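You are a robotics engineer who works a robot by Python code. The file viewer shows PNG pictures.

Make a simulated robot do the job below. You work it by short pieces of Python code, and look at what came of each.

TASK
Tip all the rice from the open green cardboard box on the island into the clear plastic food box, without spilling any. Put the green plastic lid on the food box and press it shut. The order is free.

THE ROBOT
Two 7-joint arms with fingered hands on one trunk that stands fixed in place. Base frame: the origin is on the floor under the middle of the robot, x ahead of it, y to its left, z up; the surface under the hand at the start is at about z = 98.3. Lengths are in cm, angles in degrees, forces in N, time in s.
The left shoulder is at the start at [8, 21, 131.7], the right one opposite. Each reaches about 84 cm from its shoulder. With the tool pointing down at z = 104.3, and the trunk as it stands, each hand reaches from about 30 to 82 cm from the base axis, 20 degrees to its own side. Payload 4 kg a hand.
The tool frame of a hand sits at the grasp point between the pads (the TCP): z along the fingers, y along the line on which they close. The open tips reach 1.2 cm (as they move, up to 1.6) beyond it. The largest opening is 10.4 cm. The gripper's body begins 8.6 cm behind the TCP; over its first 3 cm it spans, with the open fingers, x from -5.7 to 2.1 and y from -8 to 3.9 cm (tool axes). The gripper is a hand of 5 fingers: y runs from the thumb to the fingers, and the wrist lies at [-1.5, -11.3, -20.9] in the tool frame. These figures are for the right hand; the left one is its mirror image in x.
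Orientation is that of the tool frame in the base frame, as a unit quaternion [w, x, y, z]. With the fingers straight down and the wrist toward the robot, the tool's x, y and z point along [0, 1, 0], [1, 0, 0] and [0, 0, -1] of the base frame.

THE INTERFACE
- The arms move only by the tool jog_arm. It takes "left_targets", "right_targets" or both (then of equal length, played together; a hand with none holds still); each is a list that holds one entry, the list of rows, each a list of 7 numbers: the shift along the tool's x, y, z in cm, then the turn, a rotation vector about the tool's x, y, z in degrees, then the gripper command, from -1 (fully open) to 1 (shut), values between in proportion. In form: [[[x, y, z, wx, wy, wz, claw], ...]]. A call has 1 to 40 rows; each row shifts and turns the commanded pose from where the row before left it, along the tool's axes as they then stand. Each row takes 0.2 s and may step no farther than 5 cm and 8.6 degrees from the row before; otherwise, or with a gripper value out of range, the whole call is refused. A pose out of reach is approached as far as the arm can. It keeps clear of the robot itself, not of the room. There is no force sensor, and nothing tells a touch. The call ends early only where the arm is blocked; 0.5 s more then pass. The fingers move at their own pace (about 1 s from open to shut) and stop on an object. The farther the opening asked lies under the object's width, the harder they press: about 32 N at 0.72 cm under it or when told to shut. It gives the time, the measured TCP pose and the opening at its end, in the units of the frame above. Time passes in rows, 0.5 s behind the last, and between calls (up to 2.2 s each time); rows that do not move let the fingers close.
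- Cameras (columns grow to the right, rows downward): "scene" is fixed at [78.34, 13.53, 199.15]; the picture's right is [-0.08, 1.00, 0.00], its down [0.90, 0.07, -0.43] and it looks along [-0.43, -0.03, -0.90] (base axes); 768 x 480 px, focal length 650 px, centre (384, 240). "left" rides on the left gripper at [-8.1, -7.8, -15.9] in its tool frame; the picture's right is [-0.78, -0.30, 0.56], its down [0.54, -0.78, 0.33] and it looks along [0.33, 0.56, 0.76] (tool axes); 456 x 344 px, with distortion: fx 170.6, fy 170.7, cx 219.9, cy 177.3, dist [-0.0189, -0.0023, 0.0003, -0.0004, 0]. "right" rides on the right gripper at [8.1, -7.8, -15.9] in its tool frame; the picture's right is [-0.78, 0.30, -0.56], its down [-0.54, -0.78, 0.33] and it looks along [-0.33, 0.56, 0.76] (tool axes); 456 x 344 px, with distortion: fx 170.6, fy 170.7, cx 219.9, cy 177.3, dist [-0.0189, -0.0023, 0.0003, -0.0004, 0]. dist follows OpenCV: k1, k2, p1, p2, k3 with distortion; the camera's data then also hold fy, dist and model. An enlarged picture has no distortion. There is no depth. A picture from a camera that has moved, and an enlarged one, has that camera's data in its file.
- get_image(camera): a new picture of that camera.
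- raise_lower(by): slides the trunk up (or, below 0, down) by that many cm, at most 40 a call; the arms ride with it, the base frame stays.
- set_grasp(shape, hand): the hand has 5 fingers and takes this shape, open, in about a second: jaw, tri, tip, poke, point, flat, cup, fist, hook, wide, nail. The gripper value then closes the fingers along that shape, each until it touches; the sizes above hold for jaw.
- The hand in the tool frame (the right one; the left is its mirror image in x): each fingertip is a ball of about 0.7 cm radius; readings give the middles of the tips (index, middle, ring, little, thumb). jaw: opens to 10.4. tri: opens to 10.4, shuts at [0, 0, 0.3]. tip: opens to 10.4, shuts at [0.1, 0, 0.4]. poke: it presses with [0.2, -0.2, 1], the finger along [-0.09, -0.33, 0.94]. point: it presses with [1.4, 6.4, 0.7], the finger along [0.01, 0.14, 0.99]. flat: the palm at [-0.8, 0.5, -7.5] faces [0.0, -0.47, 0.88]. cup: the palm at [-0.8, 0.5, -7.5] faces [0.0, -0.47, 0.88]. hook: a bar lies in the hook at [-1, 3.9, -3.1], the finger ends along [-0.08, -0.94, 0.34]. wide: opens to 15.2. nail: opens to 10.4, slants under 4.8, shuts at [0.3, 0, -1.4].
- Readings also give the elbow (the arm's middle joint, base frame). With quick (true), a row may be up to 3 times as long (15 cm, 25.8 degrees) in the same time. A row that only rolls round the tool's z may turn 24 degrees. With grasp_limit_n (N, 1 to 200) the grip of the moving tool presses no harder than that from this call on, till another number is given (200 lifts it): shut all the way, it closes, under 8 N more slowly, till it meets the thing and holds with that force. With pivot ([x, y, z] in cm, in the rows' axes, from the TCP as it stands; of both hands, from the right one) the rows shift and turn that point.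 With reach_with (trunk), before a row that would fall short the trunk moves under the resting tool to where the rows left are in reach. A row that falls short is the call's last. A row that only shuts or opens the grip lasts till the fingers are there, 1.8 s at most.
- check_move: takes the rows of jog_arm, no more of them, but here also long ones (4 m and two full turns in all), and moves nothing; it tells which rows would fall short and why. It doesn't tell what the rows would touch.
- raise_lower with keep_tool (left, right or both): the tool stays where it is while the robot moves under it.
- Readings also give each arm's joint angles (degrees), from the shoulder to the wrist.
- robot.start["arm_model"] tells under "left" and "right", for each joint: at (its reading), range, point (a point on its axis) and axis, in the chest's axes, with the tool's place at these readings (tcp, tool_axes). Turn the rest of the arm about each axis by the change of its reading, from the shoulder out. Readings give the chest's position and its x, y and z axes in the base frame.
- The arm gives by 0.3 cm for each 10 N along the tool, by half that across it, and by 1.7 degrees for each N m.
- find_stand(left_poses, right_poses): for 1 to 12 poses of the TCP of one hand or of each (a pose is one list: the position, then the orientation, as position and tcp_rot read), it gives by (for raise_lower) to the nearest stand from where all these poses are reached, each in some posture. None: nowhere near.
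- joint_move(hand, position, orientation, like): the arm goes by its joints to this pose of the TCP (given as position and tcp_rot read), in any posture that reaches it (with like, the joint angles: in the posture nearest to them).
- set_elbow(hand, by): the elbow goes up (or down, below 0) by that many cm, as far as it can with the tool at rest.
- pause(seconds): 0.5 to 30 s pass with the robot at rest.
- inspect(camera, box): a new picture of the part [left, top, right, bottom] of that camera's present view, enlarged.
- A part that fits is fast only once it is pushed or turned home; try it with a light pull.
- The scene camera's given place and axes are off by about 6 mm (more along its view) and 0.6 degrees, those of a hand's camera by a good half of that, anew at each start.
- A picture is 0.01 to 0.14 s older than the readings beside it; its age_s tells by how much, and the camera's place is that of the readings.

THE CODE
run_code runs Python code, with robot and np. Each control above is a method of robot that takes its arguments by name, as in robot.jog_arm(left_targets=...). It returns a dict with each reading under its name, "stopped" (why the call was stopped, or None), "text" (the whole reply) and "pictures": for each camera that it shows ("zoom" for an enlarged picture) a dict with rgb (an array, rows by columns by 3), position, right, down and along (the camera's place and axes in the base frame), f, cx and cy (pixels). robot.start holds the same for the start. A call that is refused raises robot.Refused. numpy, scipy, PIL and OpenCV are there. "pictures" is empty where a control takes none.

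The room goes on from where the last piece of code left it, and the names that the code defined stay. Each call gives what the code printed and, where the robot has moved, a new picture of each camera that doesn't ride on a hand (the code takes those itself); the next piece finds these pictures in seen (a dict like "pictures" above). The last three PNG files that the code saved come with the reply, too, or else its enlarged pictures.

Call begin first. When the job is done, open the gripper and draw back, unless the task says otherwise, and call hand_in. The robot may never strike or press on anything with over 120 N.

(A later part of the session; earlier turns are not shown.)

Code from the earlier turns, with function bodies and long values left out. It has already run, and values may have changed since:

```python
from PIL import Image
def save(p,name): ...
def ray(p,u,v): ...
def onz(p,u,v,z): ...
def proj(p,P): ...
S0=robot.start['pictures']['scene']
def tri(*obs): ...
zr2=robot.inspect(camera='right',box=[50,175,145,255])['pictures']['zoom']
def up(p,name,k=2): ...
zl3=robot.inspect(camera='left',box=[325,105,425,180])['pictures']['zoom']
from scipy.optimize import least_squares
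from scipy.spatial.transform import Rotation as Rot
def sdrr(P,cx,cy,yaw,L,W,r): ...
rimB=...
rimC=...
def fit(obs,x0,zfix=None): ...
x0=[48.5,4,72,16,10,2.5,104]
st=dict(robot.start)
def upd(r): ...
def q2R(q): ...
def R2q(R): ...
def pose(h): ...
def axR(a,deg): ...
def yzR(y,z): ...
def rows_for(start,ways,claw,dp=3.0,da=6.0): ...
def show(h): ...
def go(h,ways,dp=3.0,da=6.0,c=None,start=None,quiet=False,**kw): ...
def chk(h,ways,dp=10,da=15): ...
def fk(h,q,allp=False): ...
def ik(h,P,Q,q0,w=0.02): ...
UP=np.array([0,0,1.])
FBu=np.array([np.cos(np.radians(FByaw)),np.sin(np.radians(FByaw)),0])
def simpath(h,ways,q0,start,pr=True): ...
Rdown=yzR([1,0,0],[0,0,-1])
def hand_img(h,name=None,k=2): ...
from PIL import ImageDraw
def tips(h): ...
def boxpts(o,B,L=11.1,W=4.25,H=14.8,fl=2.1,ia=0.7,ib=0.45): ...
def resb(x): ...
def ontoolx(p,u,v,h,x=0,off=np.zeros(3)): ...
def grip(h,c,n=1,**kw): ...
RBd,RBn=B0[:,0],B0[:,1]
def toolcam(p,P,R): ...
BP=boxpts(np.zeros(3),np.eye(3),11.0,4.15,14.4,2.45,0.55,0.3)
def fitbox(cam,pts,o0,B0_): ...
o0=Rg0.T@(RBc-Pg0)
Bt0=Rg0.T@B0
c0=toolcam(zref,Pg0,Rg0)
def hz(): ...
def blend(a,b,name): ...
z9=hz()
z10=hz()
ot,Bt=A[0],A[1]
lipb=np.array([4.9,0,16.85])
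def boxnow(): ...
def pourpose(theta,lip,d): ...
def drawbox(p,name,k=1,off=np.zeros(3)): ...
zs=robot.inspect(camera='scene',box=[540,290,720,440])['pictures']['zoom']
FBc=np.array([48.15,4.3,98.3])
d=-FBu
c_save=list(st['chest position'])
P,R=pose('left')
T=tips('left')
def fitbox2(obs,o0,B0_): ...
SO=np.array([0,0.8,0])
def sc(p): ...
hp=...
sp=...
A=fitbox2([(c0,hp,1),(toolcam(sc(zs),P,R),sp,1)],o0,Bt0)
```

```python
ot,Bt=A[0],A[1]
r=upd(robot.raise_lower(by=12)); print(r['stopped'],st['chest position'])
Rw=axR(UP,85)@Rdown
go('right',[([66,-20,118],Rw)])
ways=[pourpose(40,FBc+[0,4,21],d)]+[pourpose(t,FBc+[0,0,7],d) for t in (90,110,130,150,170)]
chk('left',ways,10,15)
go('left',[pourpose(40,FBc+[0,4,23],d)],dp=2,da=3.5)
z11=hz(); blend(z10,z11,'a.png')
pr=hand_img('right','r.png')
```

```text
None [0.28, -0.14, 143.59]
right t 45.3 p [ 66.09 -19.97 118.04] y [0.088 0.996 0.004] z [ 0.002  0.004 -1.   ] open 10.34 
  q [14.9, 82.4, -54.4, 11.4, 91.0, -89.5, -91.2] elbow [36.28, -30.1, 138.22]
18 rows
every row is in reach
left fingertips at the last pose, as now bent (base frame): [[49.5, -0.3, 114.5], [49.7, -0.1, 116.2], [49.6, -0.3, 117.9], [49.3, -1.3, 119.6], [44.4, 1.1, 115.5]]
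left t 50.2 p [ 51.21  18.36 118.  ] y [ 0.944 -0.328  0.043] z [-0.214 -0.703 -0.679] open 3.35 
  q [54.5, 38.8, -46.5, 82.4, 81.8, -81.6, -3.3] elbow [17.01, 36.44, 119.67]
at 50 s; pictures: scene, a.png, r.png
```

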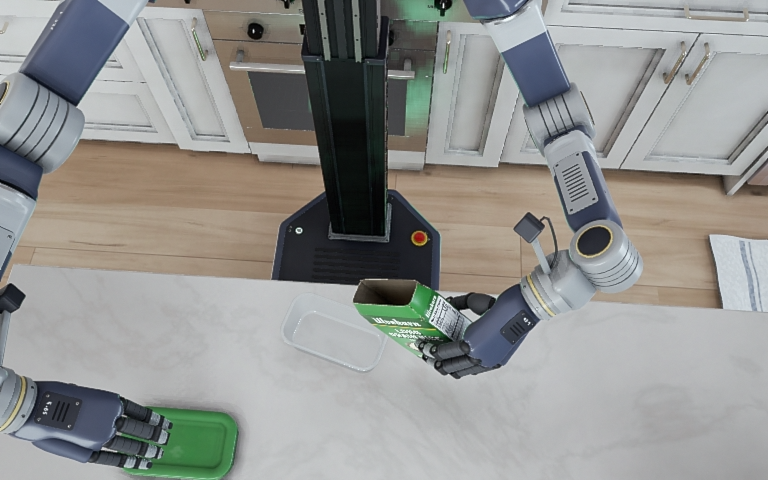

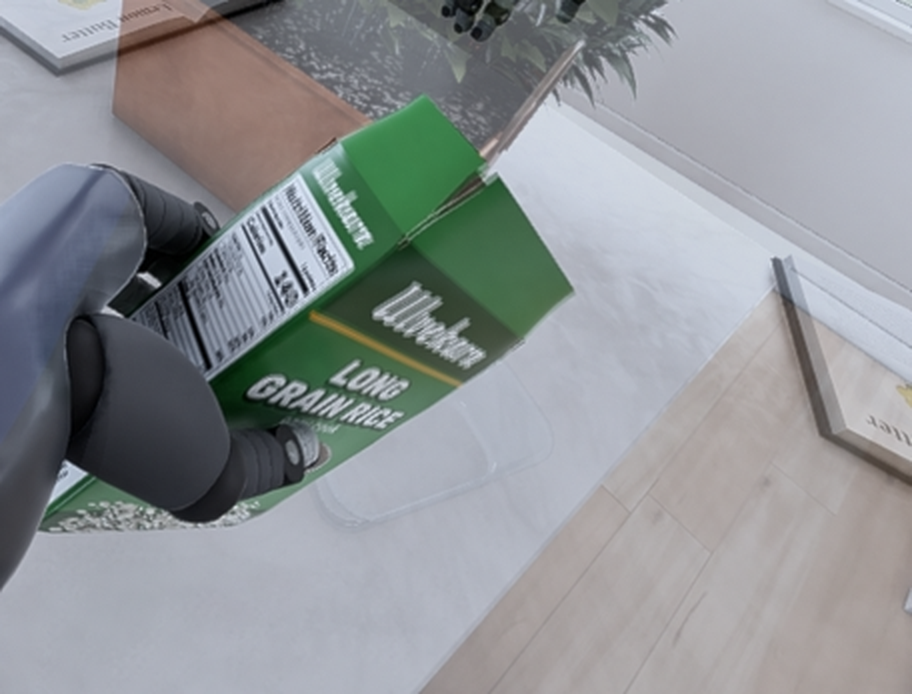

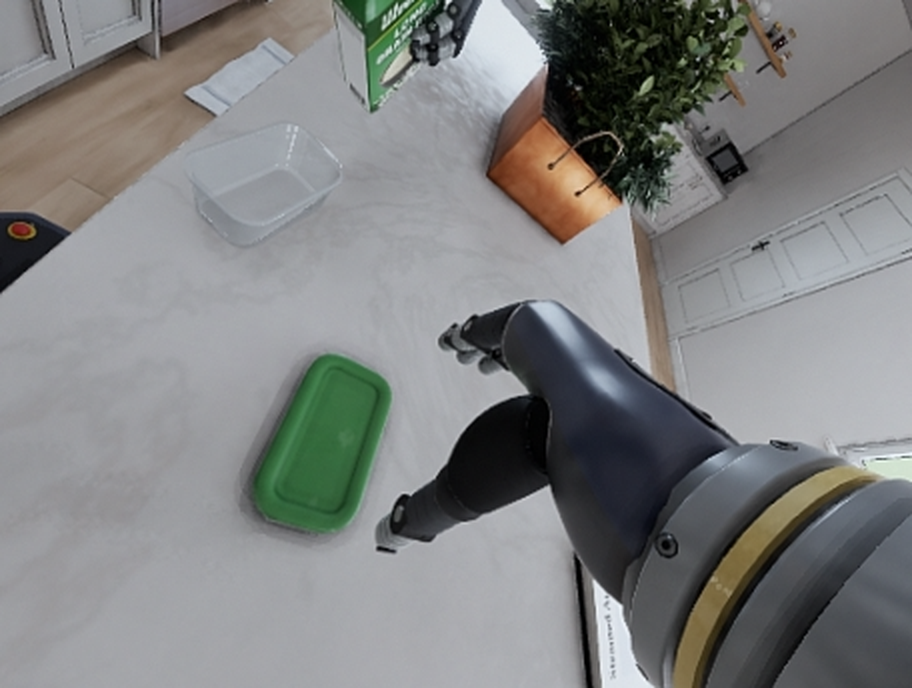

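```python
def lipat(s,z,t=0): return FBc+s*FBu+t*np.array([FBu[1],-FBu[0],0])+[0,0,z-98.3]
def look(tag=''):
    zs=robot.inspect(camera='scene',box=[250,250,490,400])['pictures']['zoom']; save(zs,'a.png')
    zr=robot.inspect(camera='right',box=[60,10,220,135])['pictures']['zoom']; up(zr,'b.png')
    zh=robot.inspect(camera='left',box=[150,100,400,300])['pictures']['zoom']; up(zh,'c.png')
    o,B=boxnow(); print('lip',(o+B@lipb).round(2),'tilt',np.degrees(np.arccos(B[2,2])).round(1),'n',B[:,1].round(3))
    return zs,zr,zh
go('left',[pourpose(58,lipat(2,113),d),pourpose(72,lipat(2,108.5),d)],dp=1,da=2)
zs,zr_,zh=look()
```

```text
left t 53.9 p [ 51.63  16.38 111.41] y [ 0.94 -0.34  0.  ] z [-0.089 -0.246 -0.965] open 3.35 
  q [52.4, 36.4, -60.7, 95.3, 48.4, -74.4, 2.4] elbow [16.88, 35.68, 119.0]
lip [ 48.61   6.15 108.5 ] tilt 72.0 n [ 0.96  -0.279 -0.006]
at 56 s; pictures: scene, a.png, b.png, c.png
```

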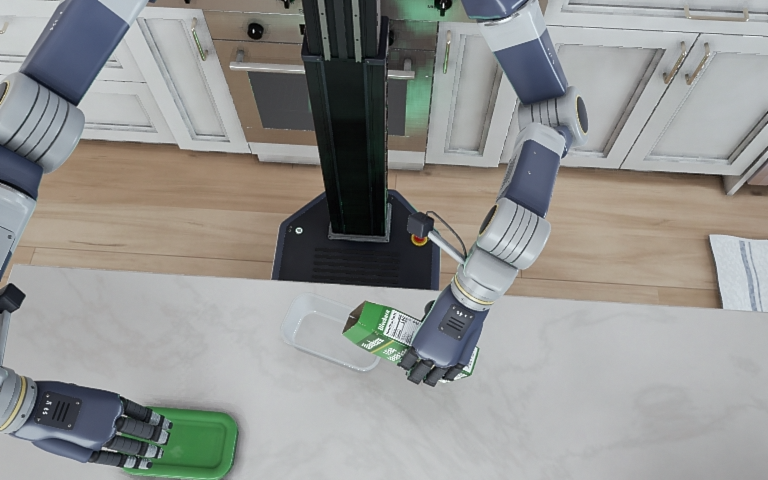

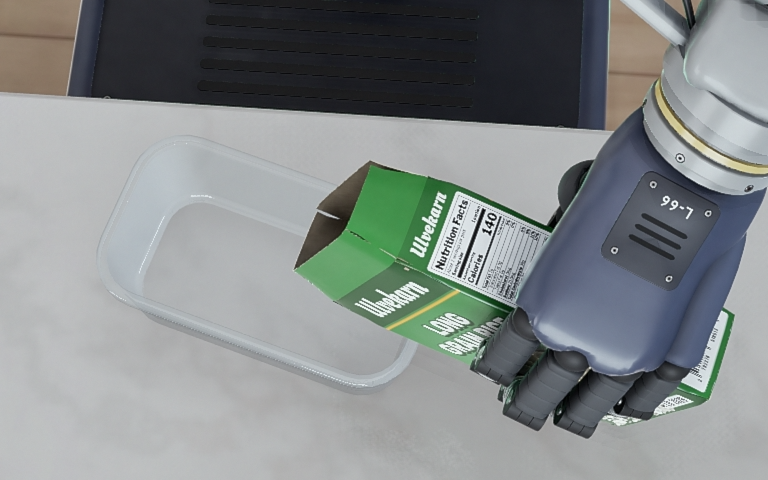

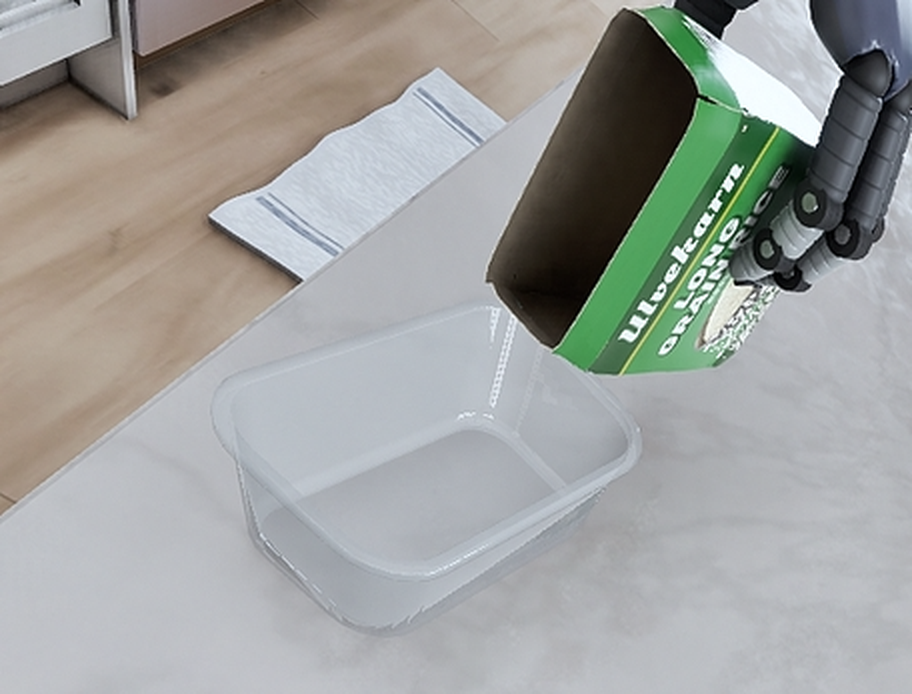

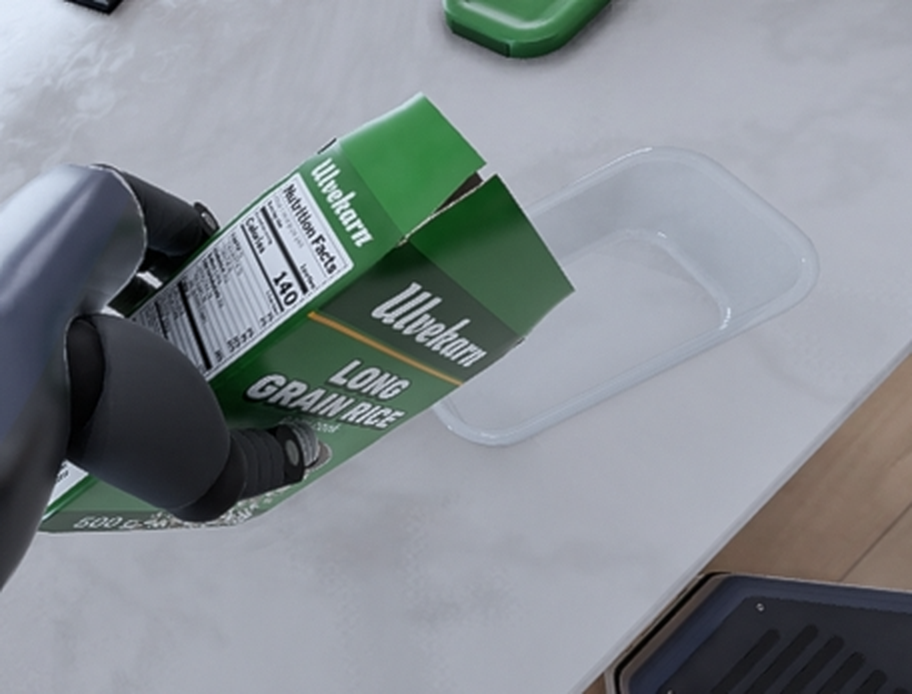

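```python
def infb(X): v=np.array(X)-FBc; return np.array([v@FBu,v@np.array([FBu[1],-FBu[0],0]),X[2]]).round(2)
S=sc(zs)
for nm,ob in [('lip near',[(S,318,211),(zr_,487/2,281/2),(zh,575/2,293/2)]),('lip far',[(S,294,268),(zr_,553/2,351/2)]),('up near',[(S,371,162),(zr_,627/2,8/2),(zh,497/2,175/2)]),('up far',[(S,346,229),(zr_,698/2,96/2),(zh,421/2,93/2)]),('bottom far',[(zr_,716/2,366/2),(S,606,426)])]:
    X,e=tri(*ob);print(nm,X,e,infb(X))
rimD=np.array([(470,302),(340,338),(235,373),(211,405),(222,447),(290,510),(360,567),(420,581),(480,555),(570,510),(632,470),(642,440),(620,400)])/2
rimE=np.array([(650,146),(700,153),(750,195),(810,245),(820,275),(795,308),(660,375),(530,440),(495,447),(460,435),(436,408),(540,203),(610,163)])/2
rimF=[(185,135),(260,158),(330,184),(150,146),(128,175),(110,220),(98,260),(108,288),(140,305),(250,347),(340,381),(375,385),(405,365)]
for z in (103,103.5,104):
    for o in [(S,rimF),(zr_,rimD),(zh,rimE)]: print(z,fit([o],x0,z))
print(fit([(S,rimF),(zr_,rimD),(zh,rimE),(zr2,rimB),(zl3,rimC)],x0))
```

```text
lip near [ 47.13   6.6  108.22] [0.31, 0.37, 0.22] [  1.92  -1.62 108.22]
lip far [ 49.87   5.98 107.81] [0.14, 0.14] [  2.1    1.18 107.81]
up near [ 48.15   9.44 117.66] [0.19, 0.24, 0.17] [  4.93  -1.44 117.66]
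up far [ 51.14   8.64 117.63] [0.22, 0.33, 0.27] [  5.     1.65 117.63]
bottom far [ 54.41  20.89 101.77] [0.26, 0.26] [ 17.68   1.35 101.77]
103 (array([ 48.05,   4.38,  73.64,  16.15,   8.9 ,   2.56, 104.  ]), np.float64(0.036))
103 (array([ 47.64,   4.53,  73.52,  16.92,   9.59,   3.11, 104.  ]), np.float64(0.059))
103 (array([ 48.47,   3.77,  73.96,  16.34,   9.3 ,   2.34, 104.  ]), np.float64(0.051))
103.5 (array([ 48.2 ,   4.43,  73.64,  16.06,   8.85,   2.54, 104.  ]), np.float64(0.036))
103.5 (array([ 47.8 ,   4.02,  73.52,  16.65,   9.44,   3.06, 104.  ]), np.float64(0.058))
103.5 (array([ 48.36,   4.  ,  73.96,  16.02,   9.12,   2.3 , 104.  ]), np.float64(0.05))
104 (array([ 48.36,   4.48,  73.64,  15.98,   8.8 ,   2.53, 104.  ]), np.float64(0.036))
104 (array([ 47.96,   3.51,  73.52,  16.37,   9.28,   3.01, 104.  ]), np.float64(0.057))
104 (array([ 48.26,   4.22,  73.96,  15.71,   8.94,   2.25, 104.  ]), np.float64(0.049))
(array([ 48.1 ,   4.24,  74.05,  16.24,   9.06,   2.58, 103.57]), np.float64(0.259))
at 56 s; pictures: none, as the robot has not moved
```

```python
go('left',[pourpose(82,lipat(2,106.9,0.15),d),pourpose(92,lipat(2,105.7,0.15),d)],dp=0.6,da=1.0)
zs,zr_,zh=look()
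```

```text
left t 60.1 p [ 51.54  15.   112.14] y [ 0.94  -0.34  -0.013] z [ 0.016  0.085 -0.996] open 3.32 
  q [45.3, 39.6, -68.8, 102.9, 26.3, -79.4, 13.5] elbow [19.46, 35.33, 120.03]
lip [ 49.01   6.34 105.74] tilt 92.1 n [ 0.96  -0.28   0.003]
at 61 s; pictures: scene, a.png, b.png, c.png
```

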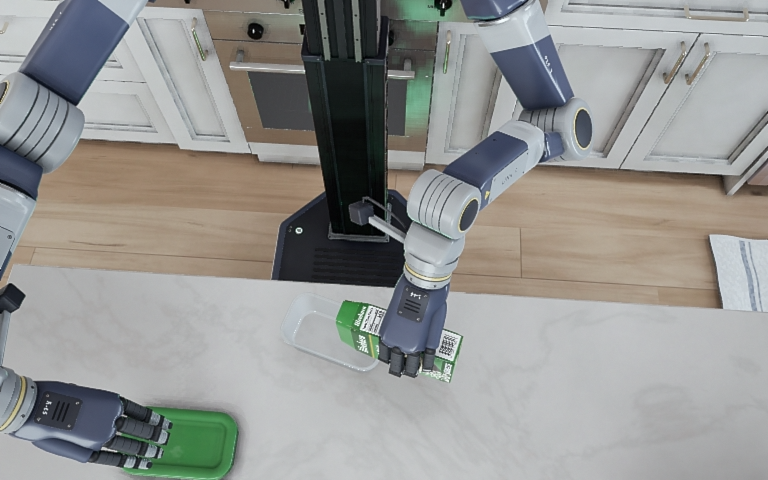

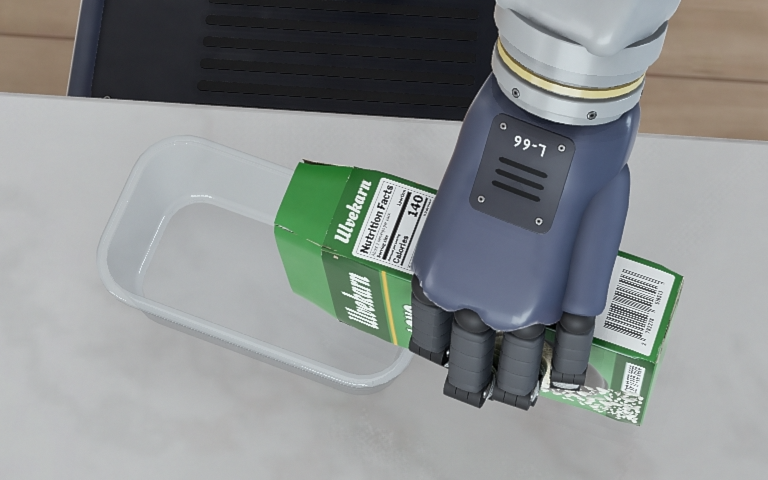

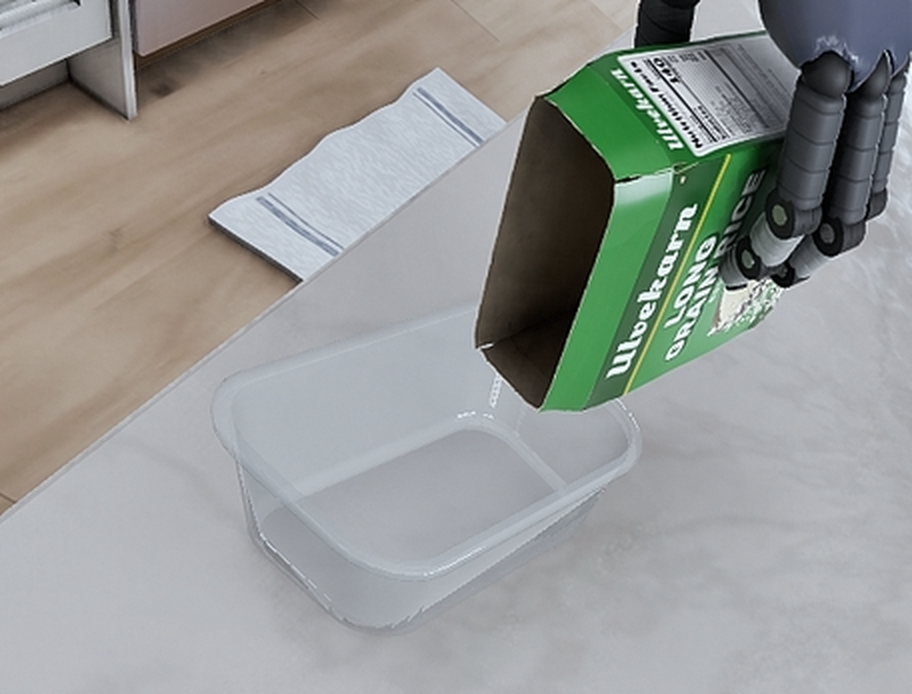

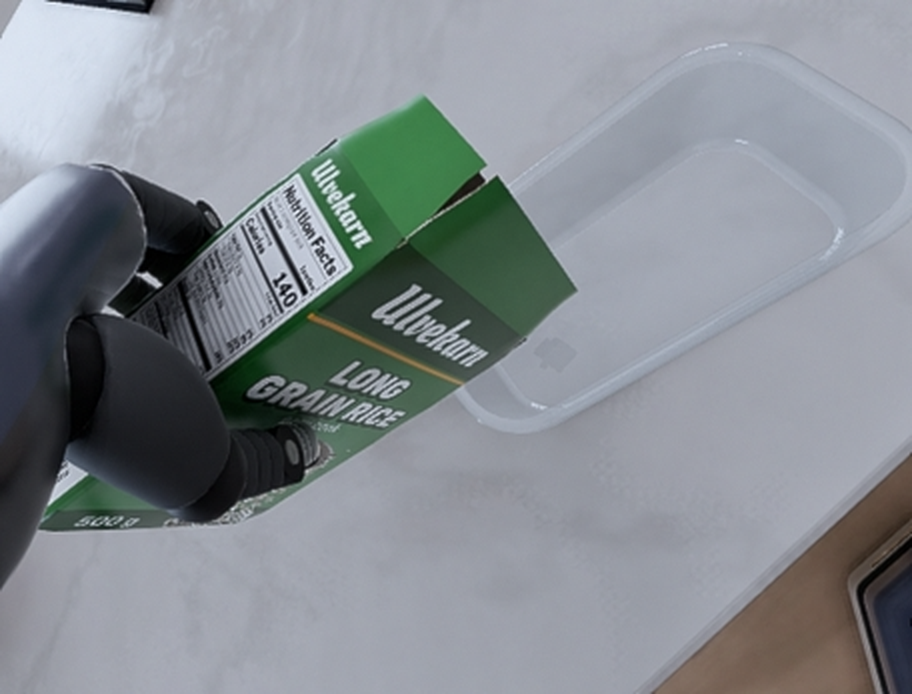

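```python
go('left',[pourpose(98,lipat(2.2,105.1,0.05),d),pourpose(104,lipat(2.2,104.7,0.05),d)],dp=0.5,da=0.7)
upd(robot.pause(seconds=1))
zs,zr_,zh=look()
```

```text
left t 65.2 p [ 50.88  13.48 112.84] y [ 0.941 -0.337 -0.028] z [ 0.072  0.28  -0.957] open 3.32 
  q [37.8, 42.6, -73.6, 104.9, 14.6, -86.5, 20.0] elbow [22.57, 34.67, 121.03]
lip [ 48.75   6.28 104.73] tilt 104.0 n [ 0.959 -0.282  0.001]
at 67 s; pictures: scene, a.png, b.png, c.png
```

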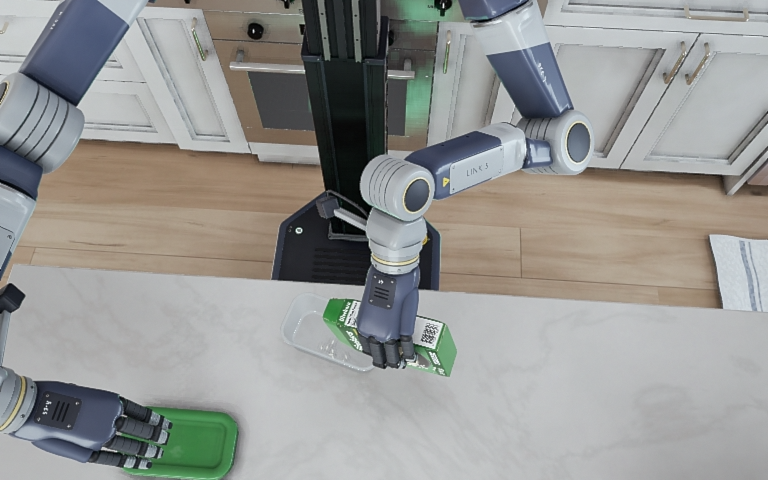

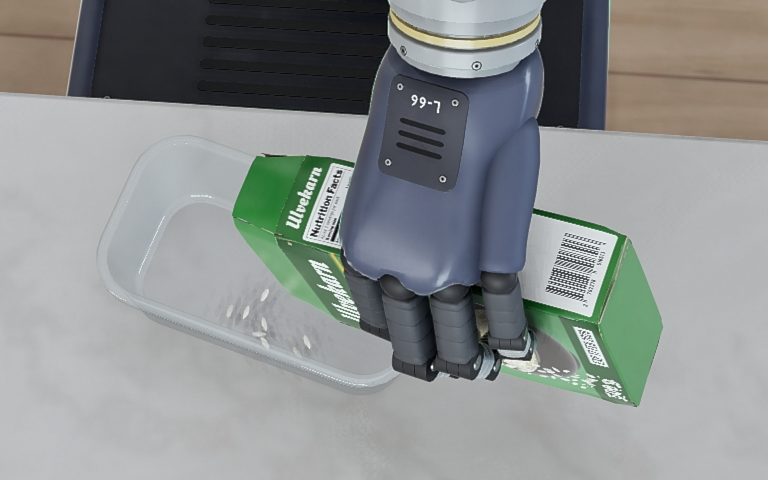

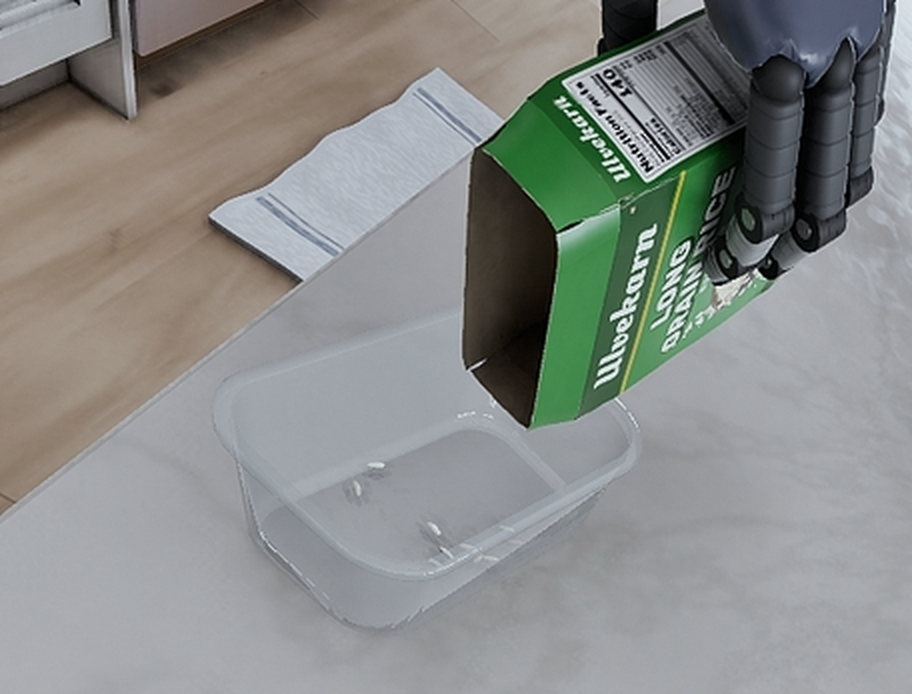

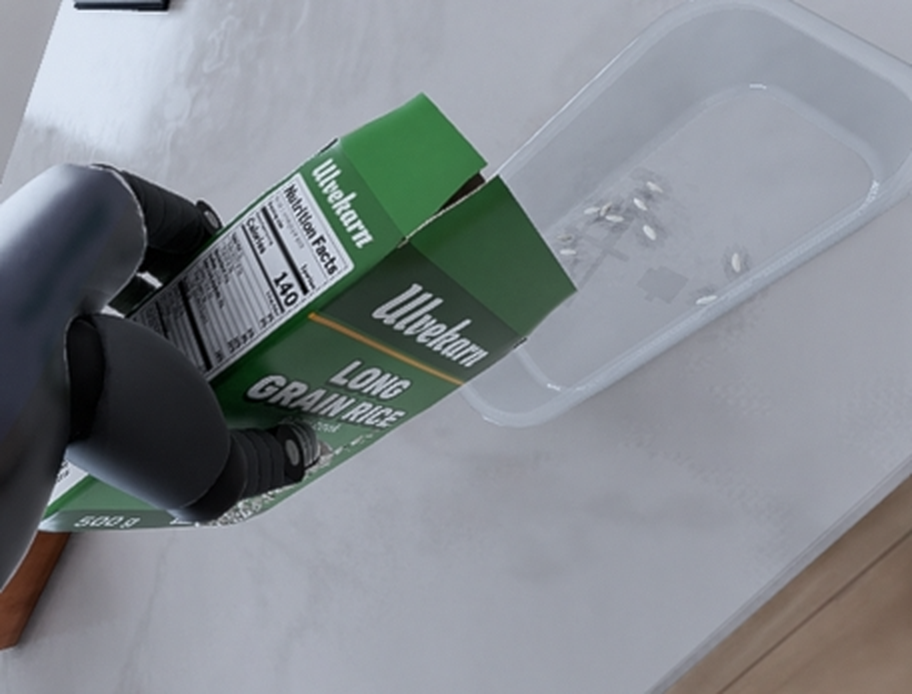

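```python
go('left',[pourpose(108,lipat(2.2,104.3,0),d),pourpose(112,lipat(2.2,104.0,0),d)],dp=0.5,da=0.45)
upd(robot.pause(seconds=1.5))
zs,zr_,zh=look()
```

```text
left t 70.3 p [ 50.62  12.38 113.02] y [ 0.942 -0.333 -0.038] z [ 0.106  0.404 -0.909] open 3.32 
  q [31.8, 44.2, -76.6, 104.2, 7.3, -91.7, 23.1] elbow [24.64, 33.4, 121.77]
lip [ 48.81   6.36 103.94] tilt 112.0 n [ 0.959 -0.284 -0.002]
at 72 s; pictures: scene, a.png, b.png, c.png
```

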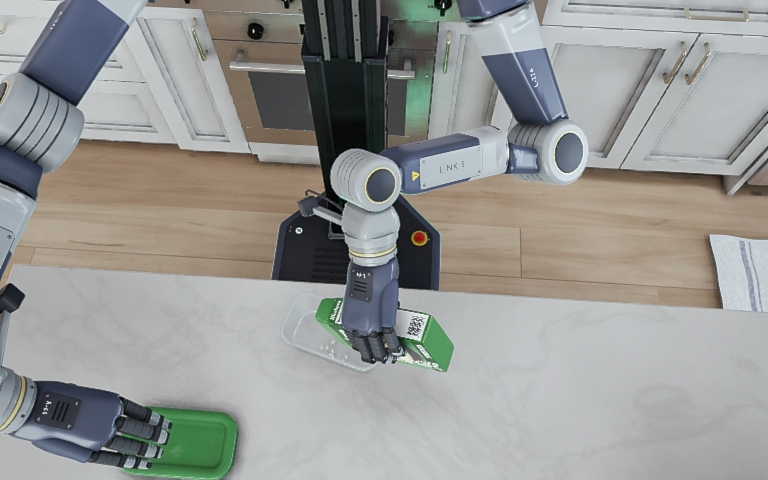

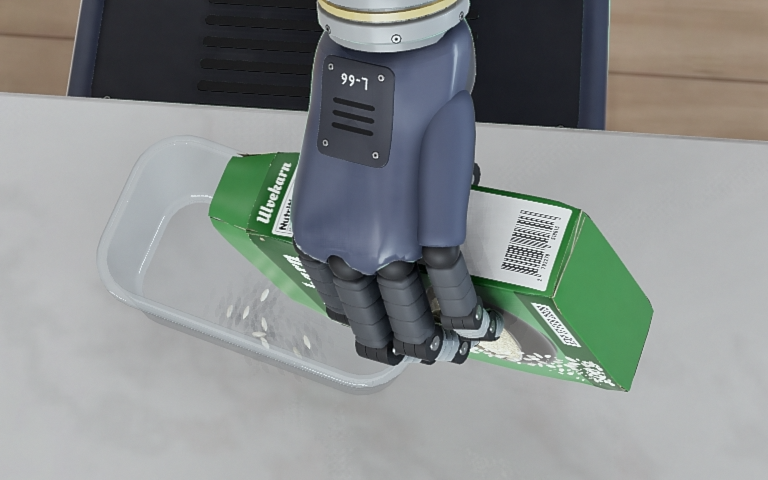

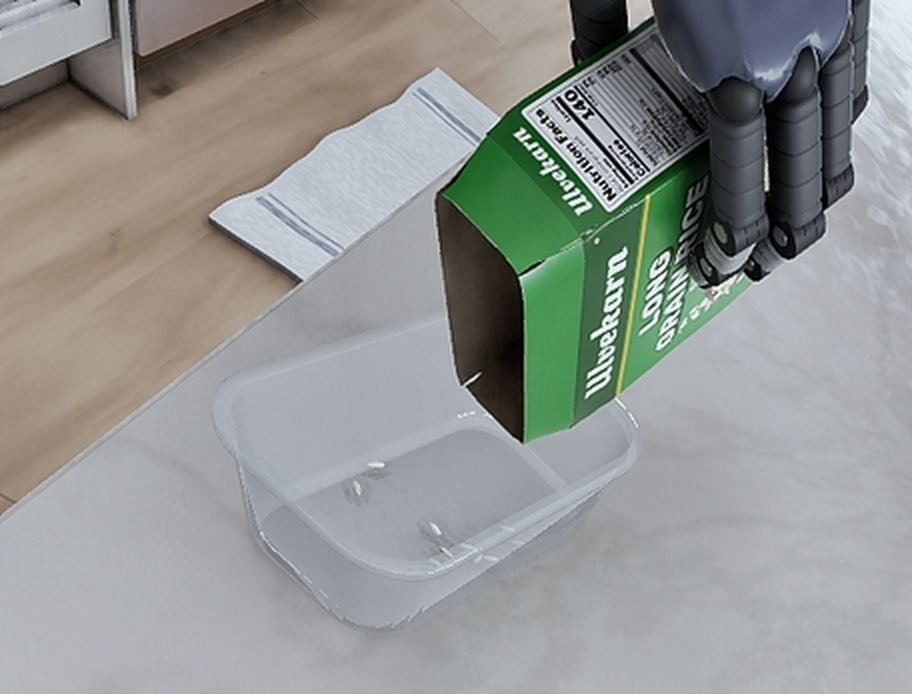

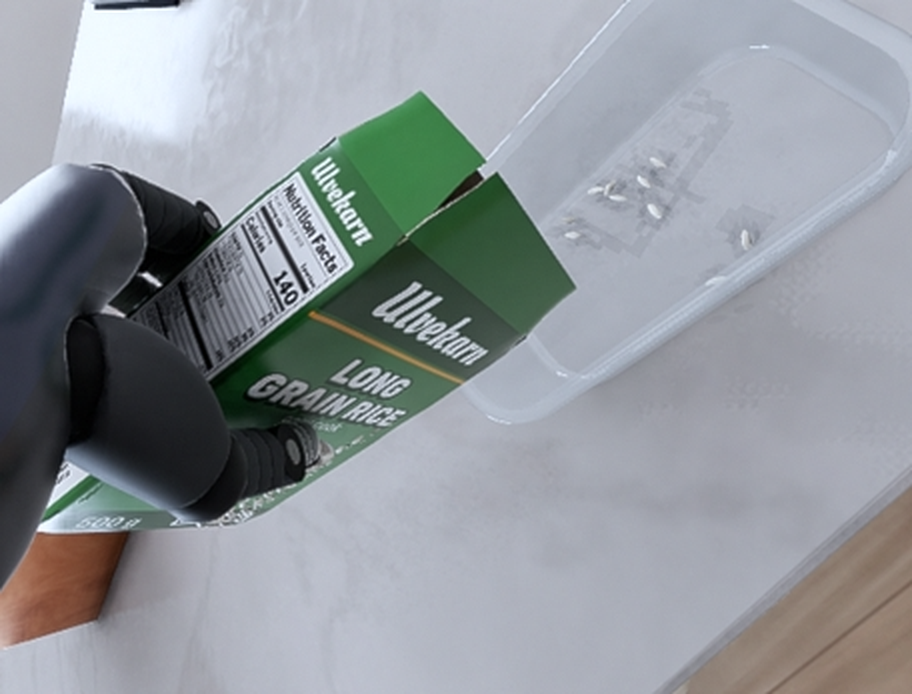

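```python
go('left',[pourpose(116,lipat(2.6,103.8,0),d),pourpose(120,lipat(2.8,103.6,0),d)],dp=0.5,da=0.4)
upd(robot.pause(seconds=1.5))
zs,zr_,zh=look()
```

```text
left t 76.9 p [ 50.34  11.85 113.29] y [ 0.945 -0.325 -0.043] z [ 0.142  0.525 -0.839] open 3.32 
  q [26.6, 46.6, -80.1, 102.8, 1.8, -96.9, 25.7] elbow [26.43, 32.53, 122.87]
lip [ 48.93   7.1  103.42] tilt 120.1 n [ 0.96  -0.28   0.001]
at 79 s; pictures: scene, a.png, b.png, c.png
```

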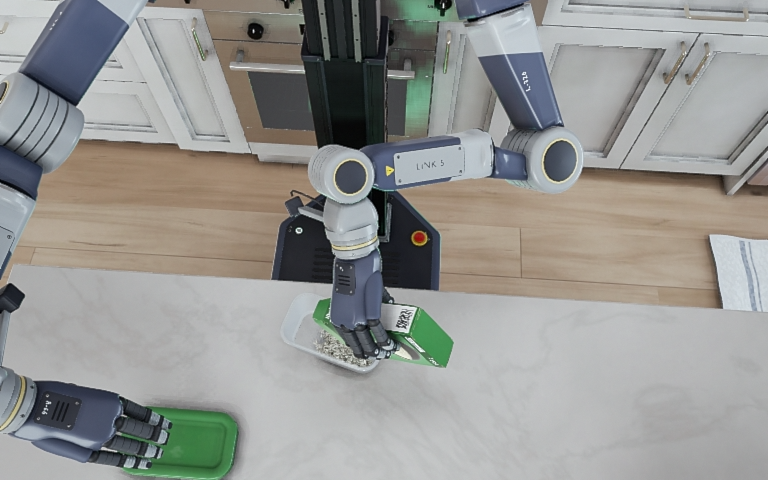

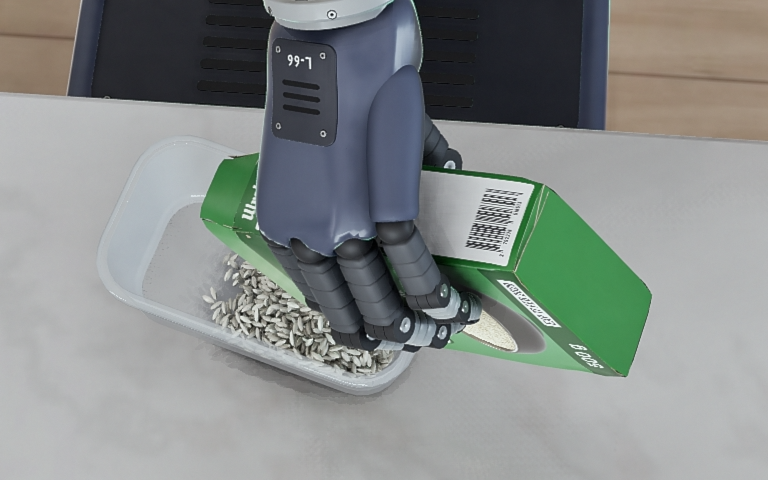

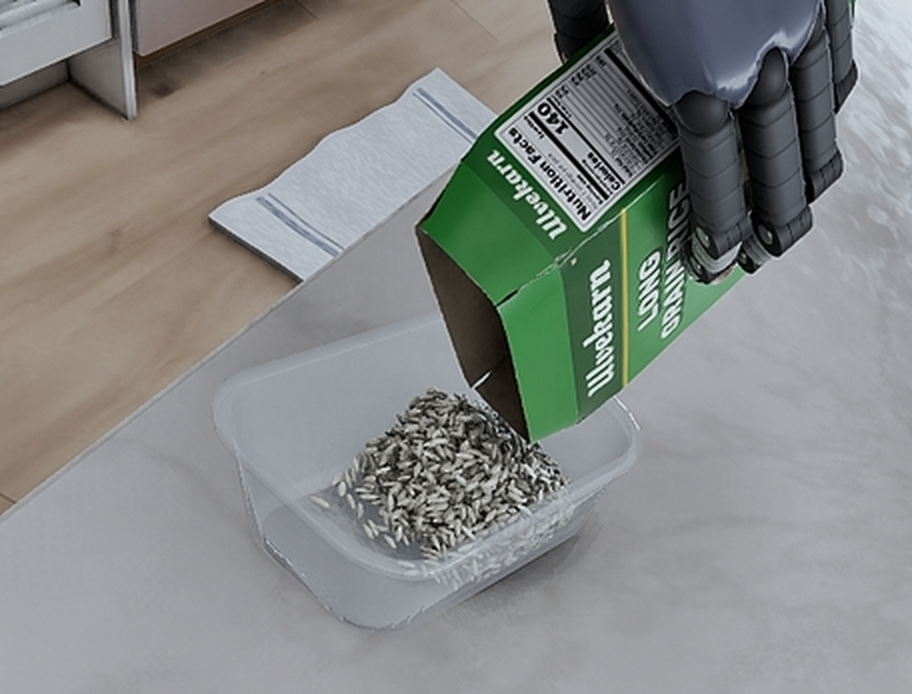

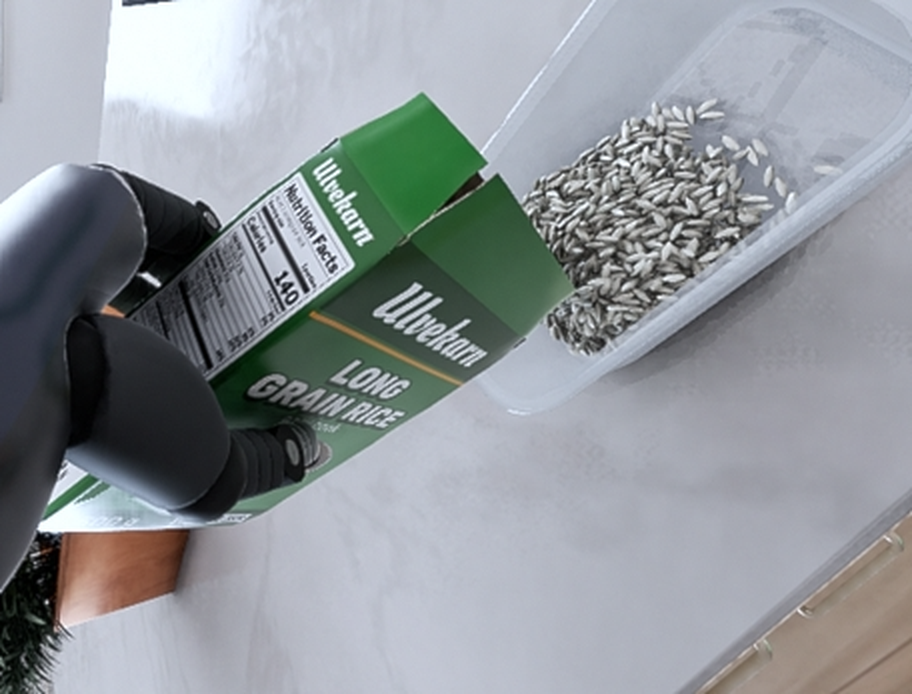

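```python
go('left',[pourpose(121,lipat(0.5,104.0,0),d)],dp=0.3,da=0.5,quiet=True)
go('left',[pourpose(132,lipat(0,103.9,0),d)],dp=0.5,da=0.6,quiet=True)
go('left',[pourpose(145,lipat(0,103.9,0),d)],dp=0.5,da=1.0)
upd(robot.pause(seconds=1.5))
zs,zr_,zh=look()
```

```text
left t 88.1 p [ 48.3    4.83 114.86] y [ 0.952 -0.301 -0.062] z [ 0.223  0.814 -0.536] open 3.33 
  q [-2.5, 53.8, -84.1, 85.9, -7.1, -115.5, 29.5] elbow [32.16, 21.88, 125.84]
lip [ 48.12   4.53 103.79] tilt 144.9 n [ 0.96  -0.28  -0.005]
at 90 s; pictures: scene, a.png, b.png, c.png
```

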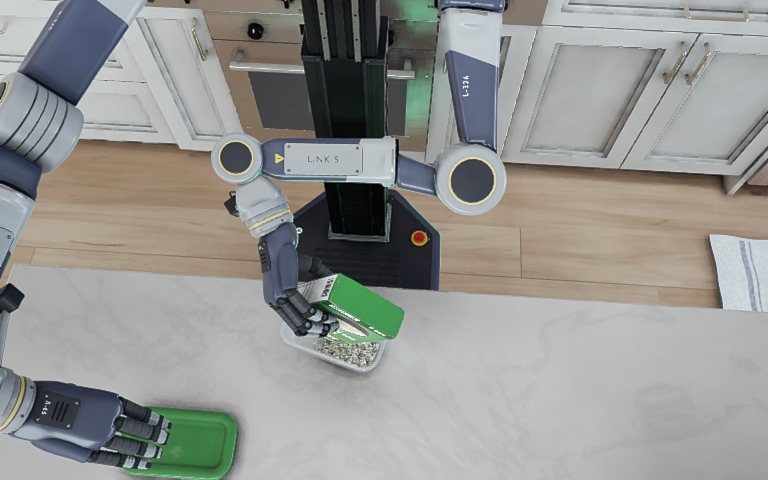

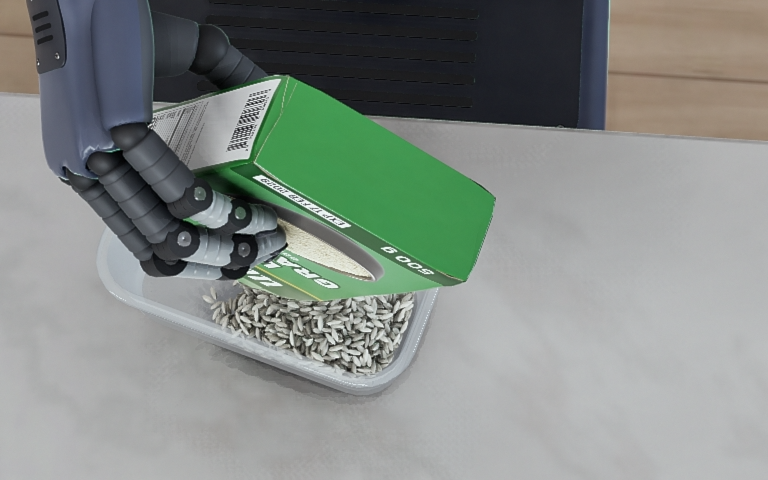

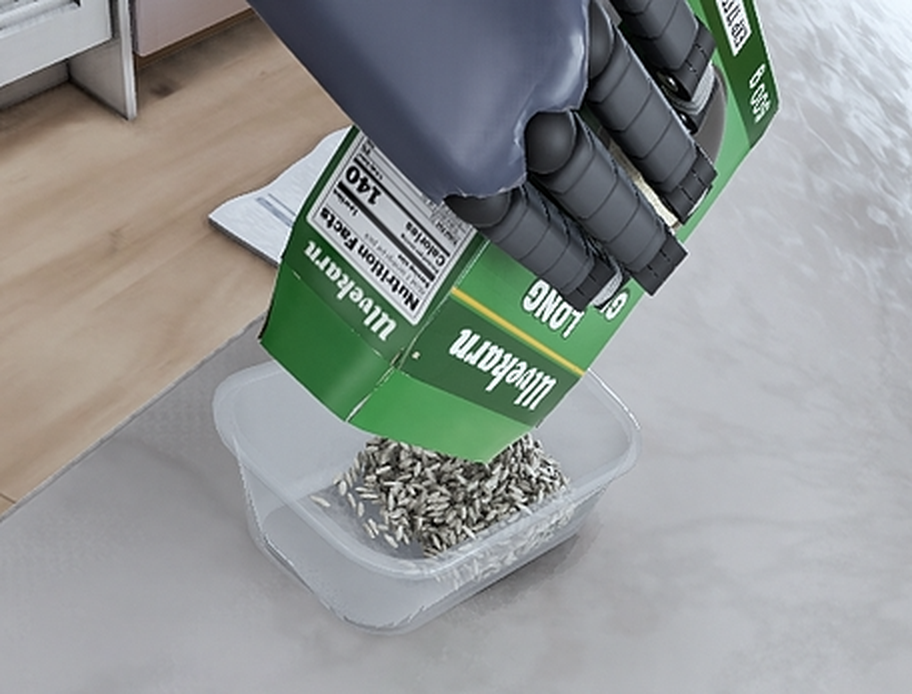

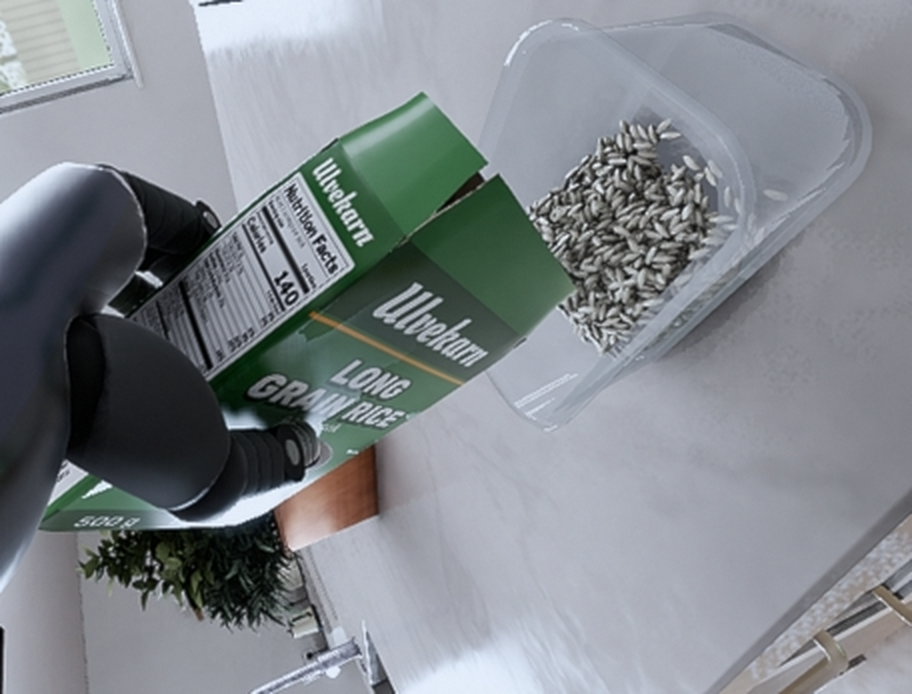

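```python
za=robot.inspect(camera='left',box=[205,195,275,255])['pictures']['zoom']; up(za,'d.png')
chk('left',[pourpose(162,lipat(2,104.5,0),d)],2,5)
go('left',[pourpose(162,lipat(2,104.5,0),d)],dp=0.5,da=1.2)
upd(robot.pause(seconds=1.5))
zb=robot.inspect(camera='left',box=[205,195,275,255])['pictures']['zoom']
zh=hz(); up(zh,'c.png')
Image.fromarray(np.hstack([za['rgb'],zb['rgb']])).save('a.png')
zr_=robot.inspect(camera='right',box=[60,10,220,135])['pictures']['zoom']; up(zr_,'b.png')
```

```text
4 rows
every row is in reach
left fingertips at the last pose, as now bent (base frame): [[50.6, 2.9, 114.4], [50.7, 3.3, 116.0], [50.7, 3.3, 117.7], [50.5, 2.6, 119.5], [45.5, 4.5, 115.4]]
left t 93.0 p [ 47.87   3.45 115.2 ] y [ 0.957 -0.284 -0.059] z [ 0.26   0.931 -0.257] open 3.33 
  q [-15.7, 43.1, -71.2, 73.4, -34.4, -115.9, 13.2] elbow [27.93, 17.46, 121.36]
at 94 s; pictures: scene, c.png, a.png, b.png
```

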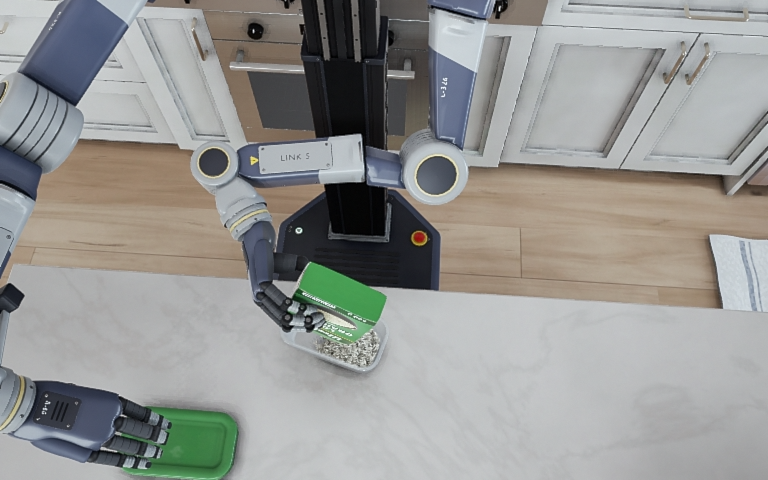

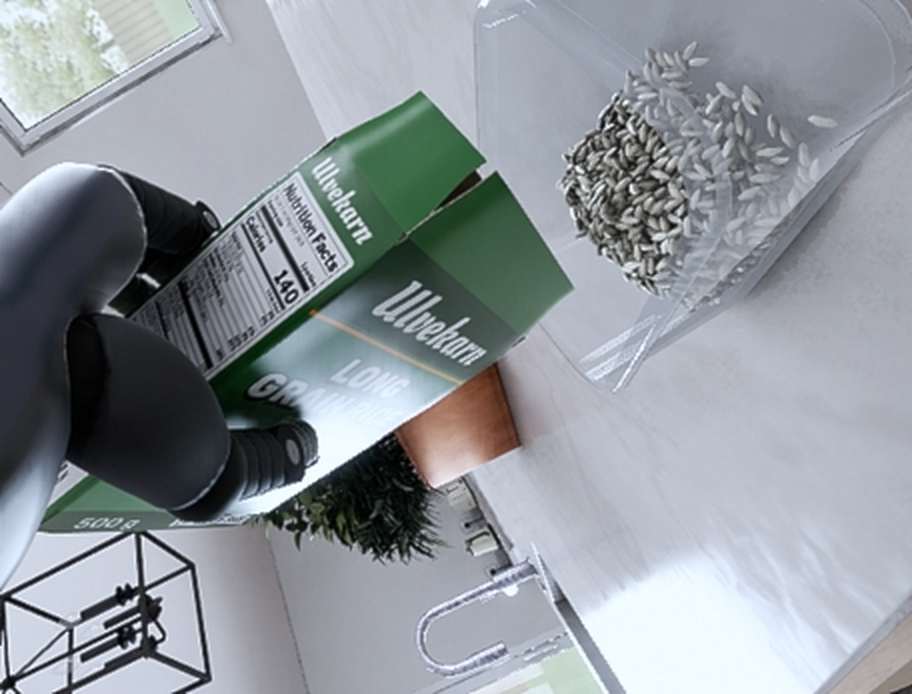

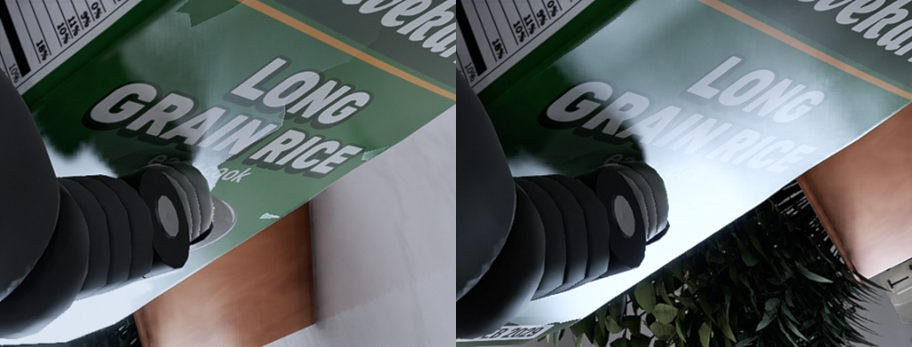

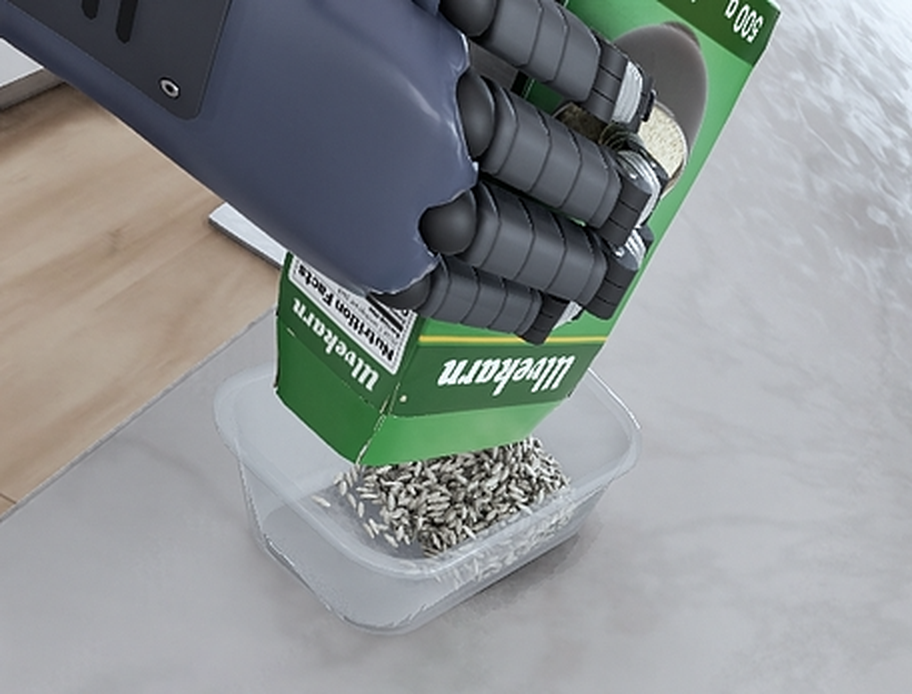

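```python
go('left',[pourpose(145,lipat(1.5,105,0),d),pourpose(130,lipat(1.5,105.5,0),d),pourpose(115,lipat(1.5,106.5,0),d),pourpose(100,lipat(1.5,108,0),d),pourpose(80,lipat(2,112,0),d),pourpose(60,lipat(3,117,0),d),pourpose(40,lipat(6,123,0),d)],dp=1.5,da=3,quiet=True)
o=np.array([50,32,108.]); ax=np.array([78.34,14.3,199.15])-o; ax/=np.linalg.norm(ax)
dd=RBd-ax*(RBd@ax);dd/=np.linalg.norm(dd);B=np.column_stack([dd,np.cross(ax,dd),ax]);R=B@Bt.T
go('left',[(o-R@ot,R)],dp=2,da=4)
u,v=proj(sc(S0),o+10*ax)
zs=robot.inspect(camera='scene',box=[int(u-70),int(v-55),int(u+70),int(v+55)])['pictures']['zoom']
im=(255*(zs['rgb']/255.)**0.55).astype(np.uint8);Image.fromarray(im).save('a.png')
zs=robot.inspect(camera='scene',box=[230,260,450,410])['pictures']['zoom'];save(zs,'b.png')
```

```text
left t 108.5 p [ 51.31  31.05 115.55] y [0.574 0.818 0.047] z [ 0.765 -0.515 -0.388] open 3.4 
  q [28.5, -7.0, 2.1, 108.3, 43.3, -37.5, 29.5] elbow [3.28, 17.97, 113.94]
at 108 s; pictures: scene, a.png, b.png
```

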